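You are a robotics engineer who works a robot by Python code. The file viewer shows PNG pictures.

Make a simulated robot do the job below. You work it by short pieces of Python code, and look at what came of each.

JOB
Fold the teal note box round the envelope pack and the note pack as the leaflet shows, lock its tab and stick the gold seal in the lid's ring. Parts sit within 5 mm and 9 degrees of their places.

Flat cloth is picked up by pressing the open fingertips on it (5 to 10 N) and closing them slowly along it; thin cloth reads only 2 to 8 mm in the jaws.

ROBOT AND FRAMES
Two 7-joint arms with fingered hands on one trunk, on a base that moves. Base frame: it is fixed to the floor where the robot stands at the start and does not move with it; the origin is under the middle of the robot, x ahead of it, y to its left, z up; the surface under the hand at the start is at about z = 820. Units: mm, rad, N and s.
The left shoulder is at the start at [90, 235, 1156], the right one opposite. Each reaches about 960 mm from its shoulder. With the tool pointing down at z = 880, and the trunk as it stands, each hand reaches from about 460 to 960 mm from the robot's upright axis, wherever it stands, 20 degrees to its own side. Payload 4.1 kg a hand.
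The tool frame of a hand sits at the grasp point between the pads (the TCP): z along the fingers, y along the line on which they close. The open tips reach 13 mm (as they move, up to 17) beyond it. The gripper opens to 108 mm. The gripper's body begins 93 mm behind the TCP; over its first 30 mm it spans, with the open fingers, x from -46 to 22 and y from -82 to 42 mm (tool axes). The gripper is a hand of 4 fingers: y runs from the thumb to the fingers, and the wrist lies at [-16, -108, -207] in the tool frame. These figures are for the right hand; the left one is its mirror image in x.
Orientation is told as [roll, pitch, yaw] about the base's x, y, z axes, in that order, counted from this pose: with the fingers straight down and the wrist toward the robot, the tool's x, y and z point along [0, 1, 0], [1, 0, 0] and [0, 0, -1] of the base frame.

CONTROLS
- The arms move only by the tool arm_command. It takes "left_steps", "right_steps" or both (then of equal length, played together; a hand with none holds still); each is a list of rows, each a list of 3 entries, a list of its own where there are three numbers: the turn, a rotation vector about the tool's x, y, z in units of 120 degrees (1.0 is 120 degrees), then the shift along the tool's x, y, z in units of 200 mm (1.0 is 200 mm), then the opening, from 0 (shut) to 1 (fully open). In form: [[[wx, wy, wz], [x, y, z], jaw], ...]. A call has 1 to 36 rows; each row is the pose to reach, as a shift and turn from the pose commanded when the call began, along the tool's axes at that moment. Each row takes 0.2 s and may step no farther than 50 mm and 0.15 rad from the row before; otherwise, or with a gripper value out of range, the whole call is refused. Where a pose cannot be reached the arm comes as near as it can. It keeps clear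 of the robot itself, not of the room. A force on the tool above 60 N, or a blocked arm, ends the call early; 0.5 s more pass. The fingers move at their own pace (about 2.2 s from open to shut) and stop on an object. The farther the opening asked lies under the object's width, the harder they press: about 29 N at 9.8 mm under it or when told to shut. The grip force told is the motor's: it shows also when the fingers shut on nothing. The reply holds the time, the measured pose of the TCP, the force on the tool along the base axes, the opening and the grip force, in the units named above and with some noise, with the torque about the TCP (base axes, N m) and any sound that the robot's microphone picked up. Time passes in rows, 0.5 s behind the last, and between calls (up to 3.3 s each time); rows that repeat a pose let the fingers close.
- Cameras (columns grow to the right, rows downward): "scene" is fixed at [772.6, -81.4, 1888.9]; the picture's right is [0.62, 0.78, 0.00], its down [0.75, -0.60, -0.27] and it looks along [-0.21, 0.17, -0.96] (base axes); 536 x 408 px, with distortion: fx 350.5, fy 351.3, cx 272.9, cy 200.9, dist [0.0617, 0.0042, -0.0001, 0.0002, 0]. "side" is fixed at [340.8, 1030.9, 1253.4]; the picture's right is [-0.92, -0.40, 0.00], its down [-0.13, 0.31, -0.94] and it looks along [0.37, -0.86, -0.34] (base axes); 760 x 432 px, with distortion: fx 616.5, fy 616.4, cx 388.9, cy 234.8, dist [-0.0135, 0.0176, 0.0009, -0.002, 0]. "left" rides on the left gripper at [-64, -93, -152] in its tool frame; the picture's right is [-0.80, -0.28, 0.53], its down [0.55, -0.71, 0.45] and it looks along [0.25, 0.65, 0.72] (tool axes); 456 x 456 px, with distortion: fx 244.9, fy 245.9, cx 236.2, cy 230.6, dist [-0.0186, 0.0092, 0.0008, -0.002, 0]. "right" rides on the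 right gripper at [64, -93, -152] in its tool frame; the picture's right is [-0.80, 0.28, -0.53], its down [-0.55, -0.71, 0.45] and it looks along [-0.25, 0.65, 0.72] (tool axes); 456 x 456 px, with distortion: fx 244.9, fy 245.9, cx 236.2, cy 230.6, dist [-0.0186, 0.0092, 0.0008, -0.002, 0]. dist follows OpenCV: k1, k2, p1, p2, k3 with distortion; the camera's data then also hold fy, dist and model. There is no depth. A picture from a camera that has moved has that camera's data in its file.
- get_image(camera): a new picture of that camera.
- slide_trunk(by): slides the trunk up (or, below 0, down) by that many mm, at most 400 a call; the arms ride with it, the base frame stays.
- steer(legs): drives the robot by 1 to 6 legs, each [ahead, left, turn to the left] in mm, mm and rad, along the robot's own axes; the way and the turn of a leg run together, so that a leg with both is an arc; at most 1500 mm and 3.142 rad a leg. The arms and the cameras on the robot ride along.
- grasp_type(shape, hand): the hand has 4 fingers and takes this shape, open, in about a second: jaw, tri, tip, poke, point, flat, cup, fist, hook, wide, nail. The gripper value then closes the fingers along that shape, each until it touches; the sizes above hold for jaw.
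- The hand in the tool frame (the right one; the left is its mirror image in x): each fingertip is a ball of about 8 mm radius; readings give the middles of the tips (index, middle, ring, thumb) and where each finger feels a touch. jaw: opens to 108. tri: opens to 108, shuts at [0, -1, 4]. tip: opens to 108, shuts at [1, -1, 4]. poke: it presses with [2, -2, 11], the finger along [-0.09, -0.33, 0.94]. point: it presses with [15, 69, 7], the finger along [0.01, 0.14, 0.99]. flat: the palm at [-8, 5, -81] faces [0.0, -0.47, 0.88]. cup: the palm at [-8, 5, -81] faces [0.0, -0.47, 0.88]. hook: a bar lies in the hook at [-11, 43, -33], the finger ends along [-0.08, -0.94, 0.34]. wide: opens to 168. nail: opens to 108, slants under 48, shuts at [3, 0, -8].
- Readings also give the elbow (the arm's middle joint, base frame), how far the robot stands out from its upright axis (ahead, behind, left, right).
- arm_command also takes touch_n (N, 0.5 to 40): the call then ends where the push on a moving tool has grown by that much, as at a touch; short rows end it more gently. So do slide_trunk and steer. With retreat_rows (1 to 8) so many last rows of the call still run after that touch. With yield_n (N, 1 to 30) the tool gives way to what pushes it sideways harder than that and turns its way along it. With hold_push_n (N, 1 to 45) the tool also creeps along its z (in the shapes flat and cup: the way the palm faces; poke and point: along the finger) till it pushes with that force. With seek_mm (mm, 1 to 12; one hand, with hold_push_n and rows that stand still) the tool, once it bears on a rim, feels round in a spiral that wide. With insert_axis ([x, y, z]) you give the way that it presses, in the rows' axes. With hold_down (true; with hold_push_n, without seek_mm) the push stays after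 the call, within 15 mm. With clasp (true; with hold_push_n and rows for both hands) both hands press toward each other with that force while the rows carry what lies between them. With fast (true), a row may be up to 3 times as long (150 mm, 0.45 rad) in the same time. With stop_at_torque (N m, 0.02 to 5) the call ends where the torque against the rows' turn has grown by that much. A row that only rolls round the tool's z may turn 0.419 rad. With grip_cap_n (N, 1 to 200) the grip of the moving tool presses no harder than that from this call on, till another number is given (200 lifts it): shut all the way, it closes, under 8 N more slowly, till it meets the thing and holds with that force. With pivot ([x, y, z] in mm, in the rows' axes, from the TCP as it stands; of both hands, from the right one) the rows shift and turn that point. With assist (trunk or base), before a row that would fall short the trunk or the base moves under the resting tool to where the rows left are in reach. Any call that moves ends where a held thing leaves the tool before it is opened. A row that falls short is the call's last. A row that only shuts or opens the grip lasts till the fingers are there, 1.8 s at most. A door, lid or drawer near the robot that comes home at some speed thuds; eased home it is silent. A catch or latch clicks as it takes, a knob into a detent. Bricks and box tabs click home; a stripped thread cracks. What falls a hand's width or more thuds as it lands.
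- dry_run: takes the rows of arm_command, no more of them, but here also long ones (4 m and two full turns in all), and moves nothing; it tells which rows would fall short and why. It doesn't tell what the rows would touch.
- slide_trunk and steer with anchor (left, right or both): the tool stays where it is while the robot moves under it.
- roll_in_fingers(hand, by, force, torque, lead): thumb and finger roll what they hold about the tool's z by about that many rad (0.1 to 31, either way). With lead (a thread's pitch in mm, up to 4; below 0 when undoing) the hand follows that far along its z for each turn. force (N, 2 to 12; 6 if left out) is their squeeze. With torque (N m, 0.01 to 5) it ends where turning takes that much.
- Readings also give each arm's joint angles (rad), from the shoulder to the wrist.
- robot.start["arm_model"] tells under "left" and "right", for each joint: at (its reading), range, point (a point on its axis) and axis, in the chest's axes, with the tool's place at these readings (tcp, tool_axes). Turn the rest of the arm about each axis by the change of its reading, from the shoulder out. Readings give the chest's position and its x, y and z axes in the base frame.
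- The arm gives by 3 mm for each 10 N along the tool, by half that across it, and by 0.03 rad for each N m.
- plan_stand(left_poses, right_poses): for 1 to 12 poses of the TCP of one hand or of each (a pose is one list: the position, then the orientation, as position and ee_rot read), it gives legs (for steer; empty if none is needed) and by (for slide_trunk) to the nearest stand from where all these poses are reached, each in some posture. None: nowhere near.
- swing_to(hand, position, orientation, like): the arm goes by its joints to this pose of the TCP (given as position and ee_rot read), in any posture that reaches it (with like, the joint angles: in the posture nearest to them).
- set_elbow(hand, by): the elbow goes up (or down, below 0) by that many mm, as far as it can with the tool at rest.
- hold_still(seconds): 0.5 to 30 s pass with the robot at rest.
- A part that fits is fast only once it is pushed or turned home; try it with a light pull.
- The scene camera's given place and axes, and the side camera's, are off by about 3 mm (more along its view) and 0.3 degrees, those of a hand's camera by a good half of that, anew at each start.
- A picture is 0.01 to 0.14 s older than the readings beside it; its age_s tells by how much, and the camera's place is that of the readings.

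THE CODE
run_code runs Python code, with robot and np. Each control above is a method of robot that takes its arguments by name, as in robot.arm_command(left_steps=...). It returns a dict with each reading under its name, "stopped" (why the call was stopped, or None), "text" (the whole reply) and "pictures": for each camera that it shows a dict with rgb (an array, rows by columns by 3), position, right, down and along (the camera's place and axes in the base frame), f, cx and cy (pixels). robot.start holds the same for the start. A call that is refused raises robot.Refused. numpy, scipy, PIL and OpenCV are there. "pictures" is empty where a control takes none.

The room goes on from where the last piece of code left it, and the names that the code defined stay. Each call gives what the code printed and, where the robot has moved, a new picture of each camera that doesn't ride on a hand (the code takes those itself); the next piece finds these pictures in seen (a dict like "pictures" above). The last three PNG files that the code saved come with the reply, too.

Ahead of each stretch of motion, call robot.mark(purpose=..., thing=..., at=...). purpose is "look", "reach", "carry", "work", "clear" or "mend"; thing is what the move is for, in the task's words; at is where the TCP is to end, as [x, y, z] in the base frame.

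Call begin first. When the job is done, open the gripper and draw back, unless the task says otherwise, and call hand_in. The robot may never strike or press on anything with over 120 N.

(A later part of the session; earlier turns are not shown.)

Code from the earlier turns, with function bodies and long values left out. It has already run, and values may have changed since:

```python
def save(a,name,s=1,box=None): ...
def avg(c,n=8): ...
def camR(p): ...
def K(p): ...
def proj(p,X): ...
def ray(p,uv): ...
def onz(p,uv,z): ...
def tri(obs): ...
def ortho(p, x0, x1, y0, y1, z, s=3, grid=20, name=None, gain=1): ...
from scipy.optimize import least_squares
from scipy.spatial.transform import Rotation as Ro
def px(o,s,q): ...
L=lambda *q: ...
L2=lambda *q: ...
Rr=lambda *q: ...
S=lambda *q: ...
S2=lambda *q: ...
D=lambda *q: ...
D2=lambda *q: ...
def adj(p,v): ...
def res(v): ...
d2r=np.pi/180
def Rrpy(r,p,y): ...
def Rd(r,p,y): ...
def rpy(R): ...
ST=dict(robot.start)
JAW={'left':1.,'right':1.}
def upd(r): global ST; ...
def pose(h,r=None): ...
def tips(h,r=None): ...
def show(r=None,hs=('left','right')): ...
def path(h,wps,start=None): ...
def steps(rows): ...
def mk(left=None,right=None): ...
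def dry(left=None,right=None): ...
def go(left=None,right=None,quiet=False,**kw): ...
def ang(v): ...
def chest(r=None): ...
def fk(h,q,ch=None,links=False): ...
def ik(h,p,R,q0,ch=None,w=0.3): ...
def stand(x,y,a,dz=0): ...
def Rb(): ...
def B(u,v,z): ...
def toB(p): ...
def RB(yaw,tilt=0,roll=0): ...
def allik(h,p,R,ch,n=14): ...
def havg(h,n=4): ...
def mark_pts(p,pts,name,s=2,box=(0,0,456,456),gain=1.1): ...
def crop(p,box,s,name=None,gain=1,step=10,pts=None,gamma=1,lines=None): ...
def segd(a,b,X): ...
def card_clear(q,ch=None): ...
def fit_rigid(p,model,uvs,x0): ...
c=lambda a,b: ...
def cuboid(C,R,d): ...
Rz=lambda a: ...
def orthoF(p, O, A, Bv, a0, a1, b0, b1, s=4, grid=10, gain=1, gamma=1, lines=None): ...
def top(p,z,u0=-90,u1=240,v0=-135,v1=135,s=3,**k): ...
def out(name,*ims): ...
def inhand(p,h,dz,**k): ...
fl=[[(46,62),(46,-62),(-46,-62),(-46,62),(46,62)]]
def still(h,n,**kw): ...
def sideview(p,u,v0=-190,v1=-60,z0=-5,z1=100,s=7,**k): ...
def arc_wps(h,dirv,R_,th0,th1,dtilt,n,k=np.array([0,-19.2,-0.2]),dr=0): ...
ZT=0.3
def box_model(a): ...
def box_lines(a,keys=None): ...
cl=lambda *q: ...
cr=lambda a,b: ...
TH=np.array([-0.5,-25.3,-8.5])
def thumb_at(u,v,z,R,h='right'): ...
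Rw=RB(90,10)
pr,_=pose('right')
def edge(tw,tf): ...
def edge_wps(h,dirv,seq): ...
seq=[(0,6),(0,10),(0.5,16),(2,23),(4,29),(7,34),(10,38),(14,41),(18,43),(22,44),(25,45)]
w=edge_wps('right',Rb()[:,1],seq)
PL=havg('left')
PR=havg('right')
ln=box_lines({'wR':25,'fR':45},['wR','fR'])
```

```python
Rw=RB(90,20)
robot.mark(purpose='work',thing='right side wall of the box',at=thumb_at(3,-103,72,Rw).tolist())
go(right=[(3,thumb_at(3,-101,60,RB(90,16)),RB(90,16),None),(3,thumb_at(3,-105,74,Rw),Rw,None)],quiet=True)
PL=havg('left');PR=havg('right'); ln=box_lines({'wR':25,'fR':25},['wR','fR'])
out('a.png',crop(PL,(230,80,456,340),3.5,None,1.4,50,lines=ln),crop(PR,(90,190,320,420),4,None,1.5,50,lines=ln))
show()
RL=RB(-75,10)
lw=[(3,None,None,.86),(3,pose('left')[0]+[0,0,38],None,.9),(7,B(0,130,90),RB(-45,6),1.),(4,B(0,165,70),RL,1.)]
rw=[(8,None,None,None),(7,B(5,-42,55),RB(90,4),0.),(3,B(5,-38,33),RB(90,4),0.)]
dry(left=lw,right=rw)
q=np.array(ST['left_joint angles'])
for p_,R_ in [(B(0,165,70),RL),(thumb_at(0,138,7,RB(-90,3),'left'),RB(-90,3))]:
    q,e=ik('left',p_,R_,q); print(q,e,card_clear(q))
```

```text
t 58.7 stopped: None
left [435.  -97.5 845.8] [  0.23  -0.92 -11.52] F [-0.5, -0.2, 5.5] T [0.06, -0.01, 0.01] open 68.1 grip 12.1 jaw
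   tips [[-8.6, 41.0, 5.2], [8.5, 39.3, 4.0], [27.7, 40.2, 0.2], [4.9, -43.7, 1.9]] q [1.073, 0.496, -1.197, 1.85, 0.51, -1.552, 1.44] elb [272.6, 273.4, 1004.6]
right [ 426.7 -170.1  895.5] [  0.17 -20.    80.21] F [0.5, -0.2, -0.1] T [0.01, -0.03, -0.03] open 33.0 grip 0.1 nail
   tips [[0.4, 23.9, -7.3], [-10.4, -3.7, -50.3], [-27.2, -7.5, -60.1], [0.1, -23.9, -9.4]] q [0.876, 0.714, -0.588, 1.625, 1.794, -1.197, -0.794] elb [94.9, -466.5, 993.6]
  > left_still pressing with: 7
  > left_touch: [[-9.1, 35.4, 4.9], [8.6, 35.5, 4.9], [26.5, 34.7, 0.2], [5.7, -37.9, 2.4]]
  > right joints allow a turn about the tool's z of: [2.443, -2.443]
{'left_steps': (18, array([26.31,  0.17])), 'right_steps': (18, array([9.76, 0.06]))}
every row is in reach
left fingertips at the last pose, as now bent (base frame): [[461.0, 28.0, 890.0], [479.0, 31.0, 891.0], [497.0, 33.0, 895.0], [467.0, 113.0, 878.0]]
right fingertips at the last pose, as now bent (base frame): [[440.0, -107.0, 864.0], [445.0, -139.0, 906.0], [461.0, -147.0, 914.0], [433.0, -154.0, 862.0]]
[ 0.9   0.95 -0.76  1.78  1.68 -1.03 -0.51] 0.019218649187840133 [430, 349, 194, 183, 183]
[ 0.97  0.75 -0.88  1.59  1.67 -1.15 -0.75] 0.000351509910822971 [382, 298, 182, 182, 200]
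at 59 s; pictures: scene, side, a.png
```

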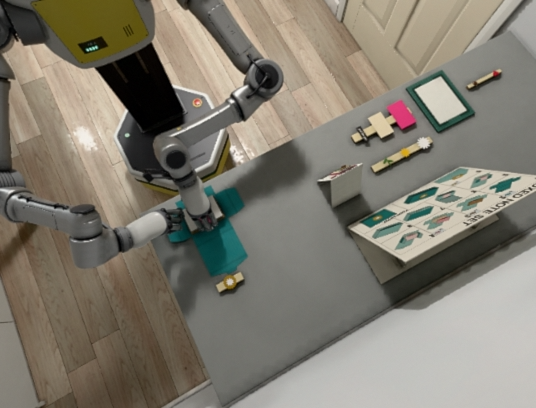

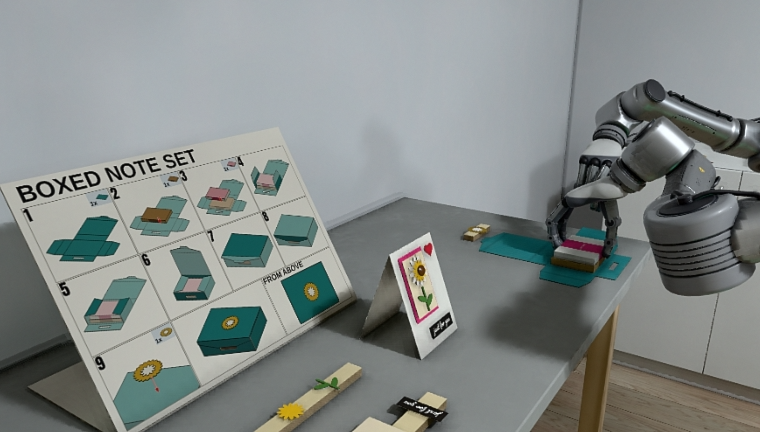

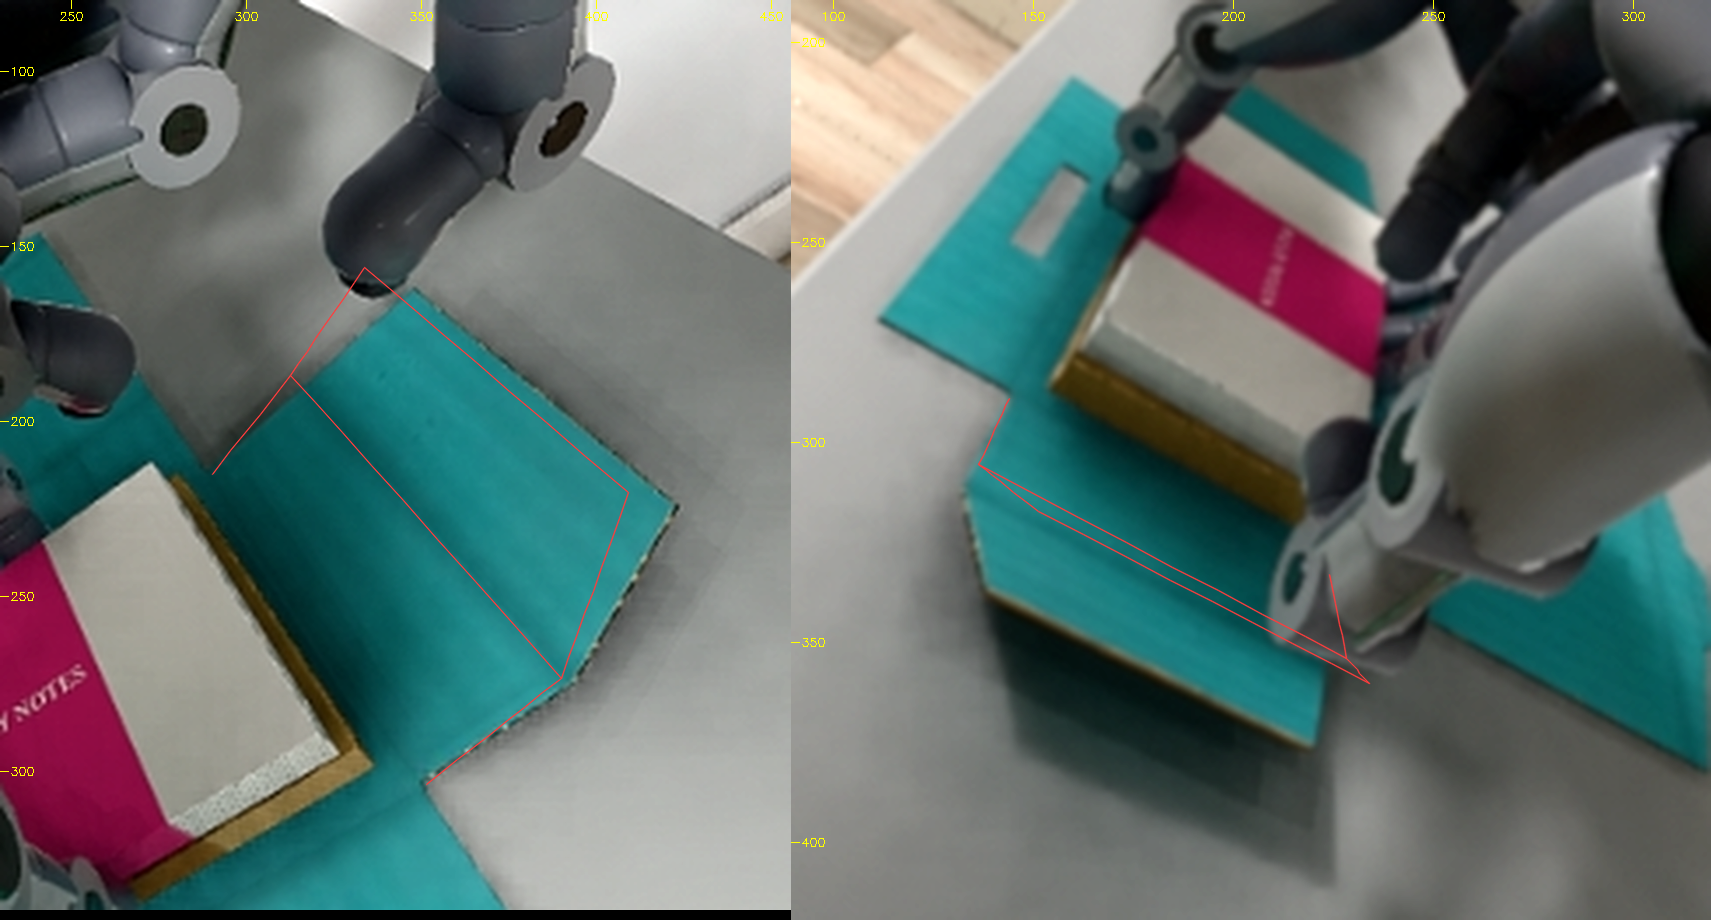

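```python
def fit_angles(obs,a0,free):
    # obs: (picture, uv, panel, corner index)
    def f(v):
        a=dict(a0); a.update(zip(free,v)); m=box_model(a)
        return np.concatenate([proj(p,B(*m[k][i]))-uv for p,uv,k,i in obs])
    s=least_squares(f,[a0.get(k,10) for k in free]); return dict(zip(free,s.x.round(1))),s.fun.round(1)
cl=lambda *q:px((230,80),3.5,q); cr=lambda a,b:px((90,190),4,(a-791,b))
print(fit_angles([(PL,cl(675,507),'fR',2),(PL,cl(412,289),'fR',1),(PL,cl(570,684),'fR',3),(PR,cr(988,589),'fR',2),(PR,cr(1312,742),'fR',1),(PR,cr(967,486),'fR',3)],{},['wR','fR']))
for ul,ur in [(cl(675,507),cr(988,589)),(cl(412,289),cr(1312,742)),(cl(570,684),cr(967,486)),(cl(428,781),cr(1008,391))]: print(toB(tri([(PL,ul),(PR,ur)])[0]))
```

```text
({'wR': np.float64(12.6), 'fR': np.float64(22.9)}, array([ 0.8, -1.1,  0. , -1.5,  1.9,  0. ,  0.1, -0.7,  3.3,  2.5, -1.6,  1.1]))
[ -34.71 -119.16   24.91]
[  32.55 -118.55   26.46]
[-44.54 -91.83   7.89]
[-45.96 -62.78   3.46]
at 59 s; pictures: none, as the robot has not moved
```

```python
lw=[(2,None,None,.86),(3,pose('left')[0]+[0,0,38],None,.9),(7,B(0,120,90),RB(-42,4),1.),(6,B(-5,150,65),RB(-82,4),1.)]
rw=[(8,None,None,None),(7,B(8,-42,55),RB(90,4),0.),(3,B(8,-38,33),RB(90,4),0.)]
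print({k:steps(v) for k,v in mk(lw,rw).items()})
robot.mark(purpose='reach',thing='left side flap of the box; right hand to hold the packs',at=B(-5,150,65).tolist())
go(left=lw,right=rw,grip_cap_n=8)
r=upd(robot.grasp_type(shape='nail',hand='left')); JAW['left']=1.
pr,_=pose('right')
robot.mark(purpose='work',thing='note pack, held down on the box floor',at=B(8,-38,26).tolist())
go(right=[(5,pr+[0,0,-12],None,None)],touch_n=2,quiet=True); print(toB(pose('right')[0]),ST['stopped'])
still('right',4,hold_push_n=7,hold_down=True)
PL=havg('left');PR=havg('right'); ln=box_lines({'wR':12,'fR':23})
out('a.png',crop(PL,(0,0,456,456),1.8,None,1.2,50,lines=ln),crop(PR,(0,0,456,456),1.8,None,1.3,50,lines=ln))
```

```text
{'left_steps': (np.float64(25.184655932838545), np.float64(0.1530853889821564)), 'right_steps': (np.float64(9.762347155136828), np.float64(0.0594223155668136))}
Traceback (most recent call last):
  File "code41", line 6, in <module>
    go(left=lw,right=rw,grip_cap_n=8)
    ~~^^^^^^^^^^^^^^^^^^^^^^^^^^^^^^^
  File "code7", line 54, in go
    a=mk(left,right); r=upd(robot.arm_command(**a,**kw))
                            ~~~~~~~~~~~~~~~~~^^^^^^^^^^
Refused: row 15 steps farther than a row can; nothing moved
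at 59 s; pictures: scene, side
```

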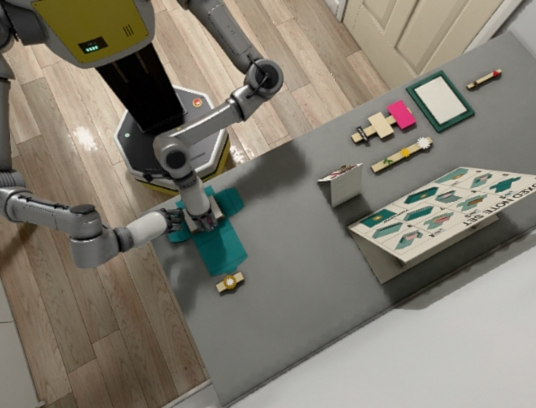

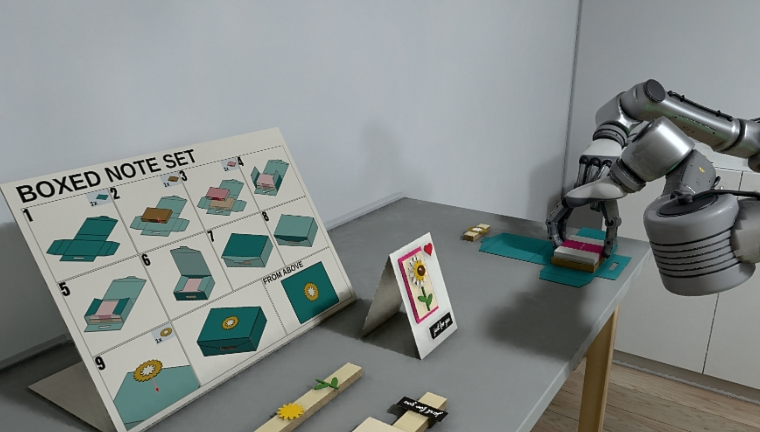

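```python
lw=[(1,None,None,.75),(2,None,None,.88),(3,pose('left')[0]+[0,0,38],None,.9),(7,B(0,120,90),RB(-42,4),1.),(7,B(-5,150,65),RB(-82,4),1.)]
rw=[(9,None,None,None),(8,B(8,-42,55),RB(90,4),0.),(3,B(8,-38,33),RB(90,4),0.)]
robot.mark(purpose='reach',thing='left side flap of the box; right hand to hold the packs',at=B(-5,150,65).tolist())
go(left=lw,right=rw,grip_cap_n=8)
r=upd(robot.grasp_type(shape='nail',hand='left')); JAW['left']=1.
PL=havg('left');PR=havg('right'); ln=box_lines({'wR':12,'fR':23})
out('a.png',crop(PL,(0,0,456,456),1.8,None,1.2,50,lines=ln),crop(PR,(0,0,456,456),1.8,None,1.3,50,lines=ln))
out('b.png',top(PL,26.5,-70,70,-90,90,4,gain=1.2,lines=fl),top(PR,26.5,-70,70,-90,90,4,gain=1.2,lines=fl))
```

```text
t 65.1 stopped: None
left [458.   55.4 882.8] [  0.06  -3.9  -91.62] F [0.7, 0.4, 0.7] T [0.06, -0.01, -0.01] open 105.5 grip 0.2 jaw
   tips [[-9.0, 60.6, 4.1], [9.8, 60.7, 4.2], [28.1, 61.8, 0.0], [6.9, -61.6, 1.6]] q [1.093, 0.984, -1.012, 1.761, 1.784, -0.99, -0.579] elb [243.9, 435.8, 1097.0]
right [ 441.  -130.6  855.3] [ 0.06 -4.13 80.21] F [0.2, 0.5, 0.7] T [0.01, -0.02, 0.0] open 0.1 grip 8.0 nail
   tips [[3.5, 6.5, -6.8], [-9.2, -2.0, -63.1], [-26.6, -5.2, -70.8], [3.3, -5.9, -9.1]] q [1.002, 0.62, -0.792, 1.59, 1.559, -1.236, -0.625] elb [136.1, -430.8, 1011.2]
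  > left joints allow a turn about the tool's z of: [2.618, -3.142]
  > right joints allow a turn about the tool's z of: [3.316, -2.443]
at 66 s; pictures: scene, side, a.png, b.png
```

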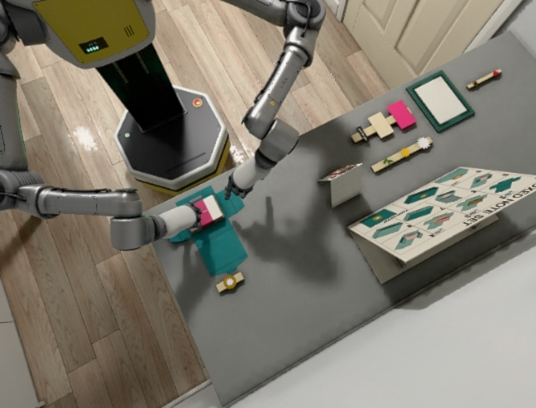

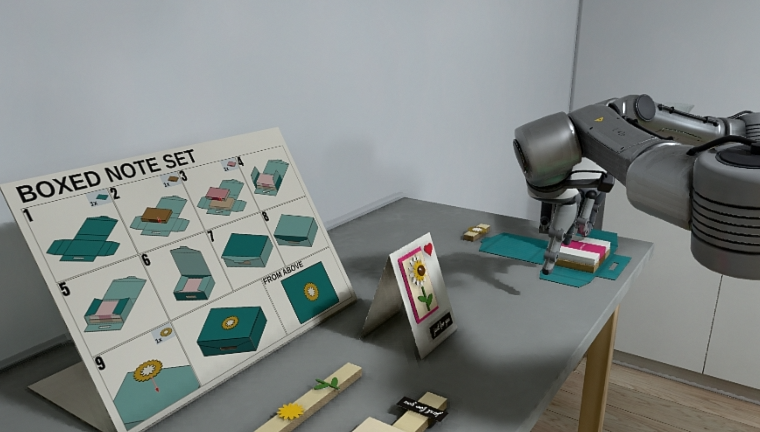

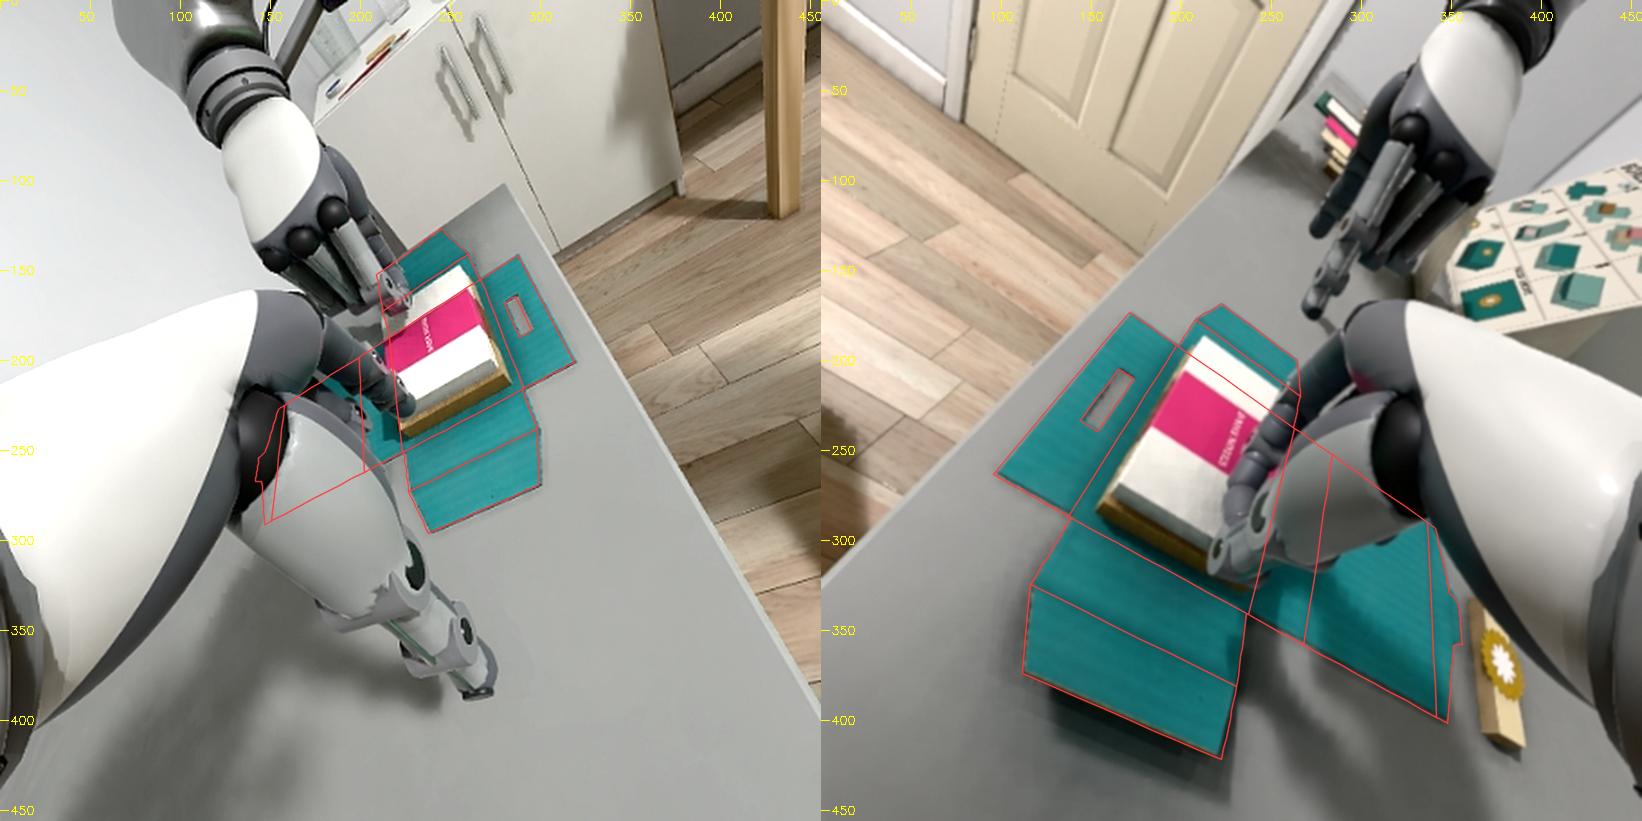

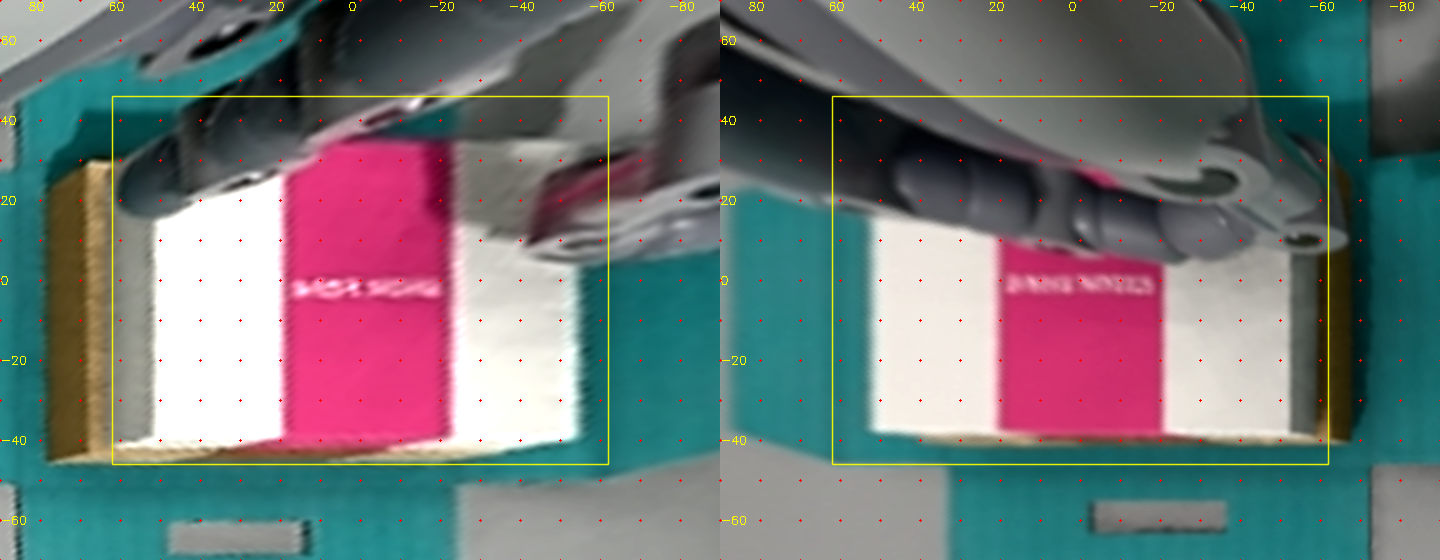

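```python
RL=RB(-90,5.5); tl=thumb_at(-2,139,16,RL,'left')
robot.mark(purpose='reach',thing='left side flap of the box; right hand to hold the packs',at=tl.tolist())
pr,_=pose('right')
go(left=[(6,thumb_at(-2,145,34,RL,'left'),RL,.3),(3,tl,RL,.3)],right=[(9,pr+[0,0,-4],None,None)],quiet=True)
robot.mark(purpose='work',thing='note pack, held down on the box floor',at=B(8,-38,26).tolist())
still('right',6,hold_push_n=7,hold_down=True); print(toB(pose('right')[0]))
robot.mark(purpose='reach',thing='left side flap of the box',at=thumb_at(-2,139,7,RL,'left').tolist())
pl,_=pose('left')
go(left=[(6,pl+[0,0,-14],None,None)],touch_n=2)
print(toB(tips('left')))
PL=havg('left');PR=havg('right')
out('a.png',crop(PL,(180,230,320,380),6,None,1.4,10,pts=tips('left')),crop(PR,(180,130,300,250),6,None,1.4,10,pts=tips('left')))
```

```text
t 70.3 stopped: None
right [ 439.7 -129.6  847.1] [ 0.   -4.24 80.33] F [0.0, 0.1, 5.6] T [0.0, 0.06, 0.01] open 0.1 grip 8.6 nail
   tips [[3.8, 4.8, -7.1], [-9.2, -2.0, -63.1], [-27.3, -3.7, -71.9], [2.7, -6.9, -7.9]] q [0.991, 0.611, -0.796, 1.58, 1.552, -1.227, -0.637] elb [136.0, -425.6, 1005.2]
  > left_mean force: [-0.08, -0.09, -0.08]
  > right_mean force: [0.28, -0.05, 5.17]
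  > right_still pressing with: 7
  > right joints allow a turn about the tool's z of: [2.269, -2.443]
[  8.22 -36.23  25.8 ]
t 72.0 stopped: stopped in row 6 (left hand): the force on the tool changed by as much as was asked; the commanded pose now lies on the row's line, as far along as the tool got
left [455.1  19.3 821.8] [  0.06  -5.44 -99.81] F [0.2, 0.4, 1.3] T [0.02, 0.0, 0.0] open 32.0 grip 0.0 nail
   tips [[-1.4, 23.7, -7.0], [8.7, -4.6, -51.1], [27.3, -7.7, -60.5], [0.0, -23.5, -9.3]] q [1.049, 0.836, -1.031, 1.616, 1.808, -1.009, -0.796] elb [259.7, 396.7, 1056.1]
  > left_touch: [-, -, -, [-4.9, -20.3, -0.3]]
  > right_still pressing with: 7
  > left joints allow a turn about the tool's z of: [2.443, -3.316]
  > stopped in row 6 (left hand): the force on the tool changed by as much as was asked; the commanded pose now lies on the row's line, as far along as the tool got
[[ -3.14  90.21   9.72]
 [  6.98 122.54  50.94]
 [ 25.58 126.49  60.02]
 [ -1.65 137.41   7.53]]
at 72 s; pictures: scene, side, a.png
```

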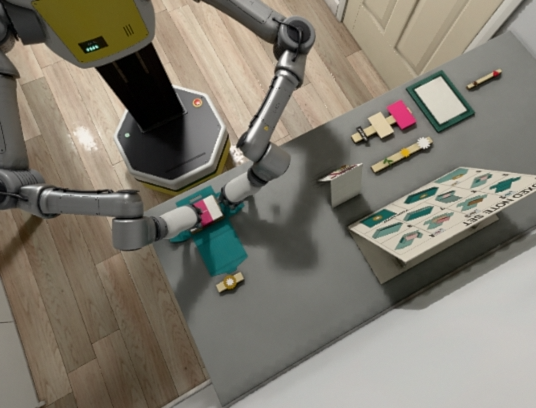

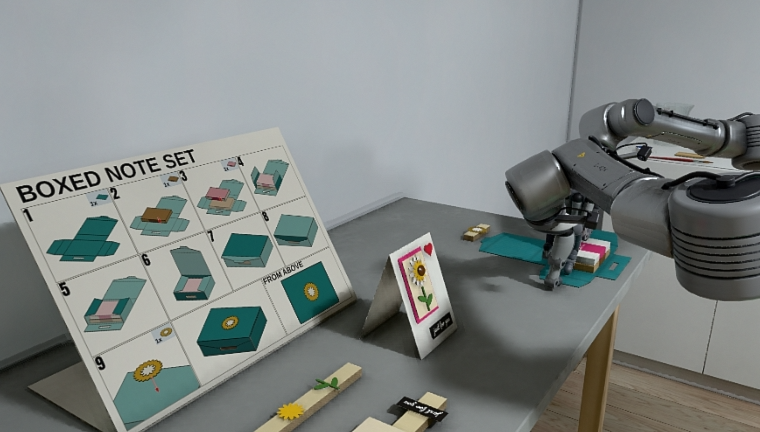

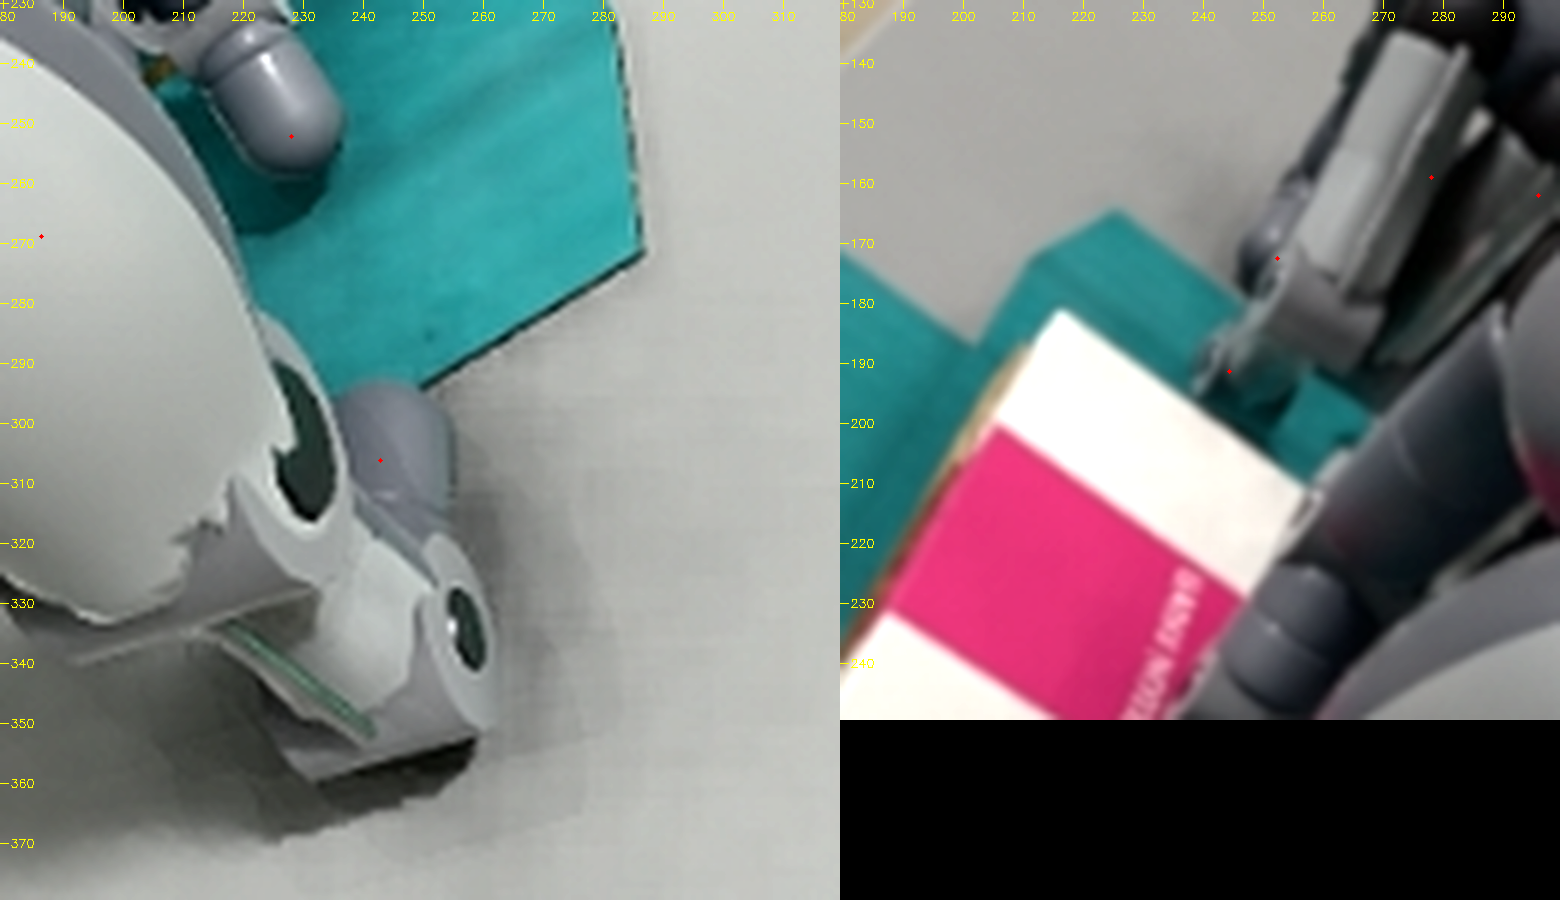

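```python
pl,_=pose('left')
robot.mark(purpose='work',thing='left side flap of the box',at=(pl+Rb()@[0,-10,0]).tolist())
go(left=[(7,pl+Rb()@[0,-12,0],None,None)],hold_push_n=2,touch_n=4.5)
print(toB(tips('left')))
PL=havg('left');PR=havg('right')
out('a.png',crop(PL,(180,230,320,380),6,None,1.4,10,pts=tips('left')),crop(PR,(180,130,300,250),6,None,1.4,10,pts=tips('left')))
```

```text
t 73.7 stopped: stopped in row 6 (left hand): the force on the tool changed by as much as was asked; the commanded pose now lies on the row's line, as far along as the tool got
left [453.2  13.4 824.1] [  0.06  -5.44 -99.69] F [0.9, 1.4, -0.4] T [0.03, 0.0, -0.03] open 31.9 grip 0.1 nail
   tips [[-1.4, 23.7, -7.0], [8.7, -4.6, -51.1], [27.3, -7.7, -60.5], [1.2, -25.5, -8.3]] q [1.054, 0.827, -1.035, 1.62, 1.798, -1.005, -0.778] elb [262.1, 392.6, 1056.4]
  > left_touch: [-, -, -, [3.8, -20.7, 0.4]]
  > right_still pressing with: 7
  > left joints allow a turn about the tool's z of: [2.443, -3.316]
  > stopped in row 6 (left hand): the force on the tool changed by as much as was asked; the commanded pose now lies on the row's line, as far along as the tool got
[[ -3.97  84.07  12.02]
 [  6.08 116.43  53.24]
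 [ 24.67 120.41  62.32]
 [ -1.38 133.17   8.64]]
at 74 s; pictures: scene, side, a.png
```

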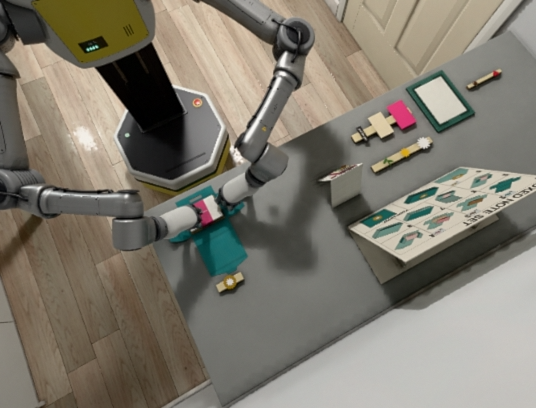

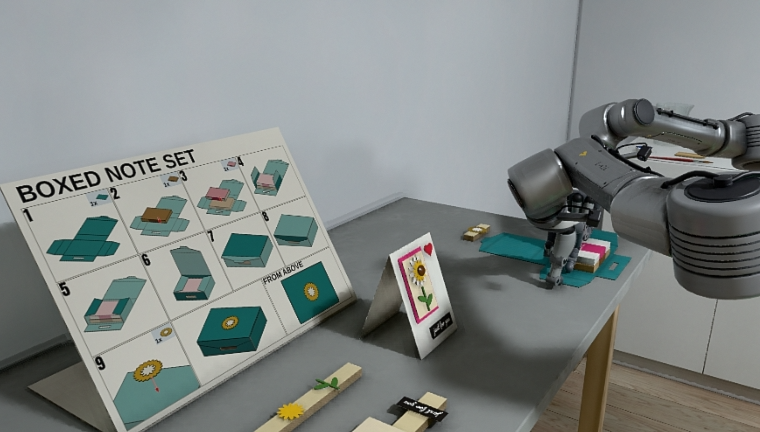

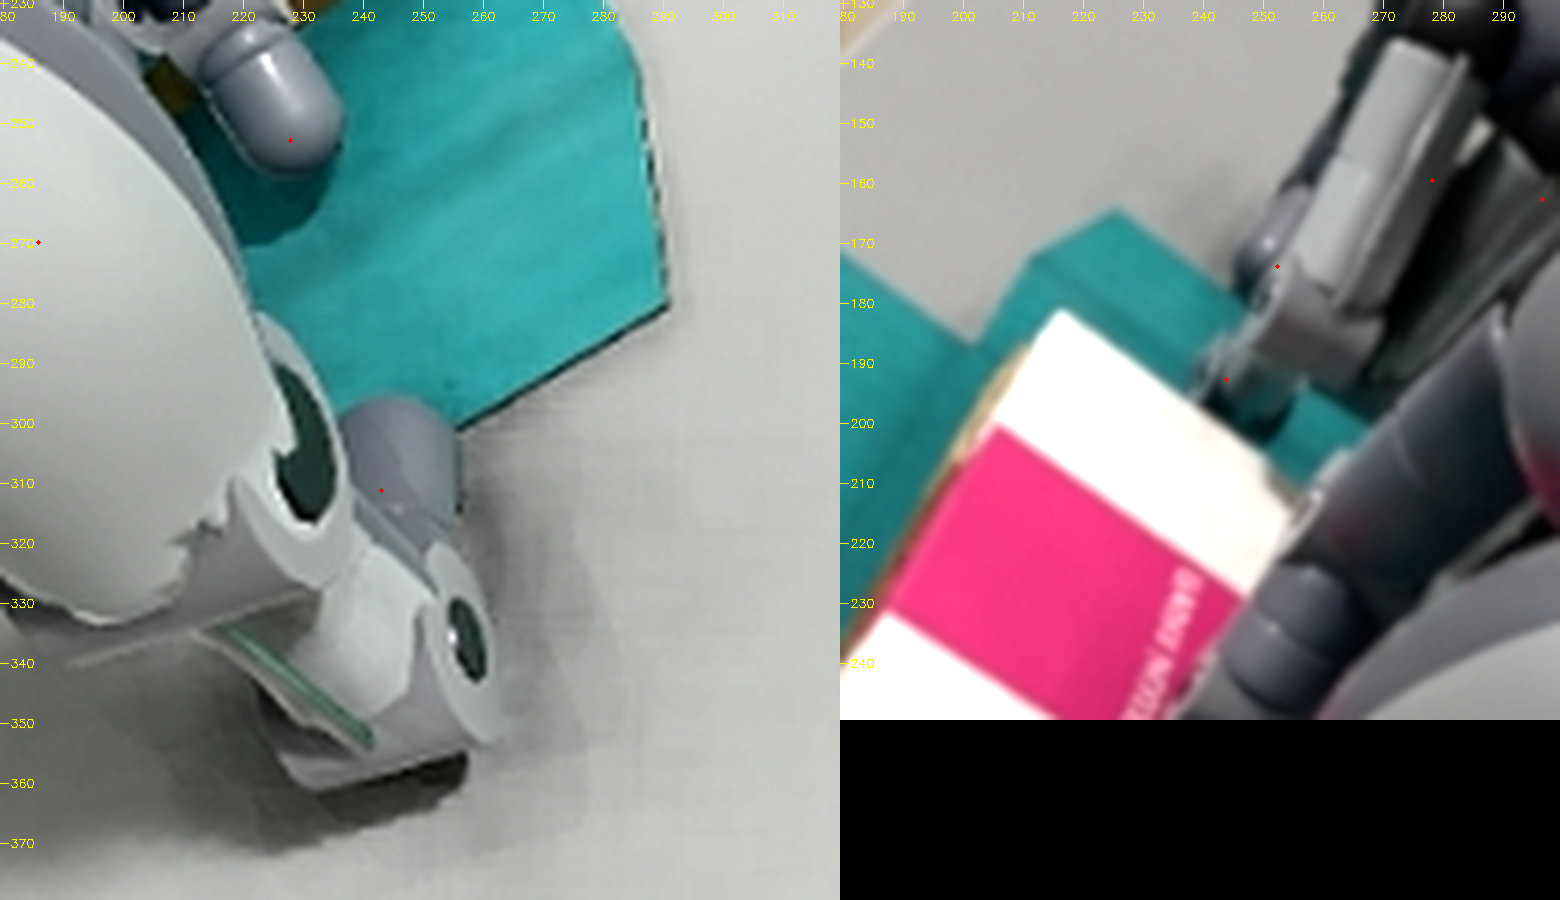

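```python
def small_arc(h,dirv,Rr,pre,angs,rot=0,k=None):
    p,Rt=pose(h); w=[]; up=np.array([0,0,1.]); ax=np.cross(dirv,up); k=np.array([0,-19.5,0.]) if k is None else k
    for a in angs:
        c=p+Rt@k+dirv*(Rr-(Rr-pre)*np.cos(a*d2r))+up*(Rr-pre)*np.sin(a*d2r)
        Rn_=Ro.from_rotvec(-ax*rot*a*d2r).as_matrix()@Rt; w.append((1,c-Rn_@k,Rn_,None))
    return w
w=small_arc('left',-Rb()[:,1],32.2,0.9,[0,3,9,17,26,35,44,53,61,68,72])
robot.mark(purpose='work',thing='left side flap of the box',at=w[-1][1].tolist())
go(left=w,touch_n=9)
print(toB(tips('left')))
PL=havg('left');PR=havg('right'); ln=box_lines({'wL':0,'fL':70},['wL','fL'])
out('a.png',crop(PL,(170,190,360,380),4.5,None,1.3,50,lines=ln),crop(PR,(160,100,320,260),5,None,1.3,50,lines=ln))
```

```text
t 76.4 stopped: None
left [451.2 -10.2 852.7] [  0.06  -5.44 -99.81] F [-0.4, 0.9, -0.2] T [-0.01, 0.01, -0.06] open 31.4 grip 0.1 nail
   tips [[-1.4, 23.7, -7.0], [8.7, -4.6, -51.1], [27.3, -7.7, -60.5], [0.1, -24.4, -10.0]] q [1.1, 0.81, -1.026, 1.641, 1.789, -1.021, -0.705] elb [268.1, 378.2, 1070.8]
  > right_still pressing with: 7
  > left joints allow a turn about the tool's z of: [2.443, -3.316]
[[ -2.01  60.47  40.62]
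 [  8.11  92.81  81.84]
 [ 26.71  96.75  90.92]
 [ -0.42 108.64  39.04]]
at 76 s; pictures: scene, side, a.png
```

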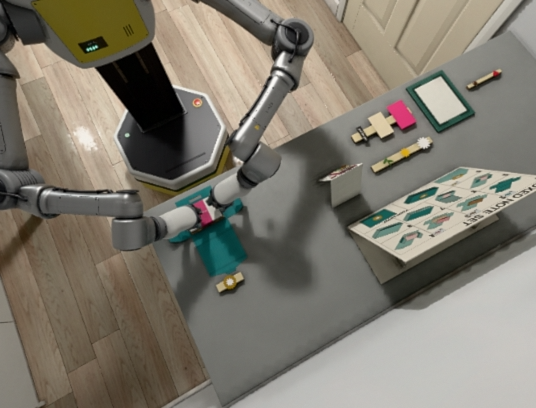

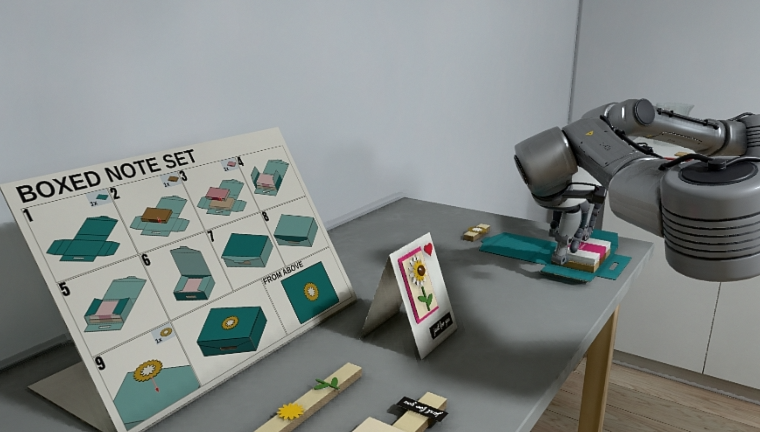

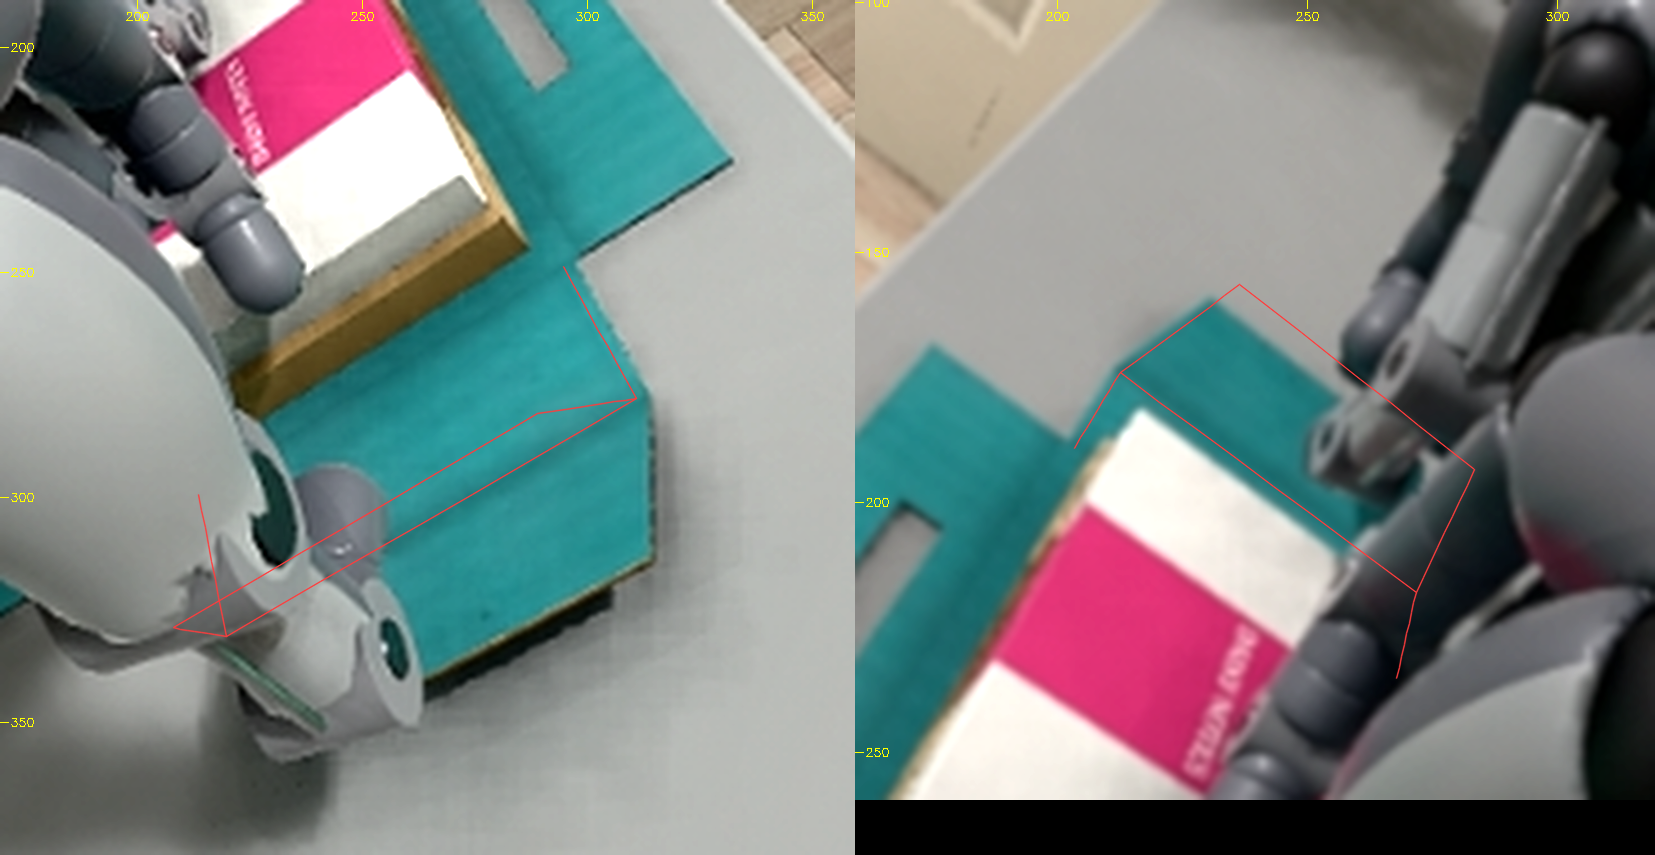

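```python
cl=lambda *q:px((170,190),4.5,q); cr=lambda a,b:px((160,100),5,(a-855,b))
print(fit_angles([(PL,cl(652,558),'fL',2),(PL,cl(647,392),'fL',3),(PR,cr(1213,298),'fL',2),(PR,cr(1118,367),'fL',3)],{},['wL','fL']))
for ul,ur in [(cl(652,558),cr(1213,298)),(cl(647,392),cr(1118,367)),(cl(577,260),cr(1072,441)),(cl(733,158),cr(933,345))]: print(toB(tri([(PL,ul),(PR,ur)])[0]))
crop(avg('side'),(520,200,660,300),8,'s.png',1.5,lines=box_lines({'fL':20,'wR':12,'fR':23}))
```

```text
({'wL': np.float64(-0.4), 'fL': np.float64(22.6)}, array([-2.5,  2. , -2.2,  1.6,  0.8,  0.8,  0.4,  1.3]))
[-36.76 123.61  12.74]
[-46.67  93.75   0.99]
[-47.09  62.72   0.86]
[-81.07  62.02   0.85]
at 76 s; pictures: s.png
```

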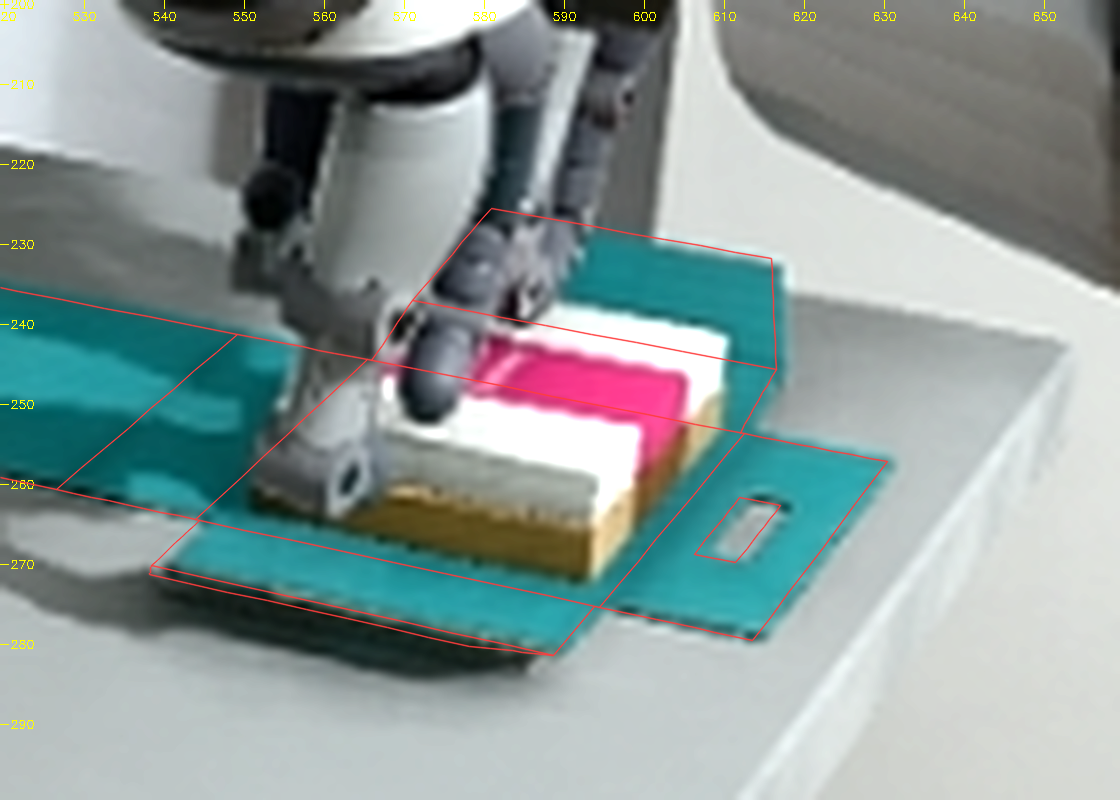

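```python
def th_edge(tw,tf,tilt,s,h,off=(7.3,-3.5),u=-2):
    e=edge(tw,tf); R_=RB(-90*s,tilt); return (1,thumb_at(u,s*(62-e[0]+off[0]),e[1]+off[1],R_,h),R_,None)
R12=RB(-90,12)
w=[(4,thumb_at(-2,139,25,R12,'left'),R12,None),(3,thumb_at(-2,138,8.2,R12,'left'),R12,None),(2,thumb_at(-2,131.5,8.4,R12,'left'),R12,None)]
w+=[th_edge(a,b,t,1,'left') for a,b,t in [(1,27,12),(3,33,12),(8,38,13),(15,41,14),(23,42,16),(31,42,18),(39,42,20),(47,42,22),(54,42,24),(58,42,25)]]
robot.mark(purpose='work',thing='left side wall of the box',at=w[-1][1].tolist())
go(left=w)
print(toB(tips('left')))
PL=havg('left');PR=havg('right'); ln=box_lines({'wL':58,'fL':42},['wL','fL'])
out('a.png',crop(PL,(170,190,380,400),4,None,1.3,50,lines=ln),crop(PR,(160,100,320,260),5,None,1.3,50,lines=ln))
```

```text
t 80.7 stopped: None
left [443.1 -37.9 880.6] [  0.   -25.04 -99.41] F [0.7, -0.3, 0.5] T [0.02, -0.02, 0.02] open 32.2 grip 0.1 nail
   tips [[-1.4, 23.7, -7.0], [8.7, -4.6, -51.1], [27.3, -7.7, -60.5], [0.6, -24.2, -9.3]] q [0.965, 0.789, -0.833, 1.614, 2.005, -0.934, -0.909] elb [250.2, 394.5, 1029.3]
  > left_touch: [-, -, -, [5.9, -18.3, 0.4]]
  > right_still pressing with: 7
  > left joints allow a turn about the tool's z of: [2.443, -0.524]
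[[ -5.18  36.21  75.67]
 [  4.69  80.57 103.65]
 [ 23.26  87.45 110.86]
 [ -3.41  80.59  57.48]]
at 81 s; pictures: scene, side, a.png
```

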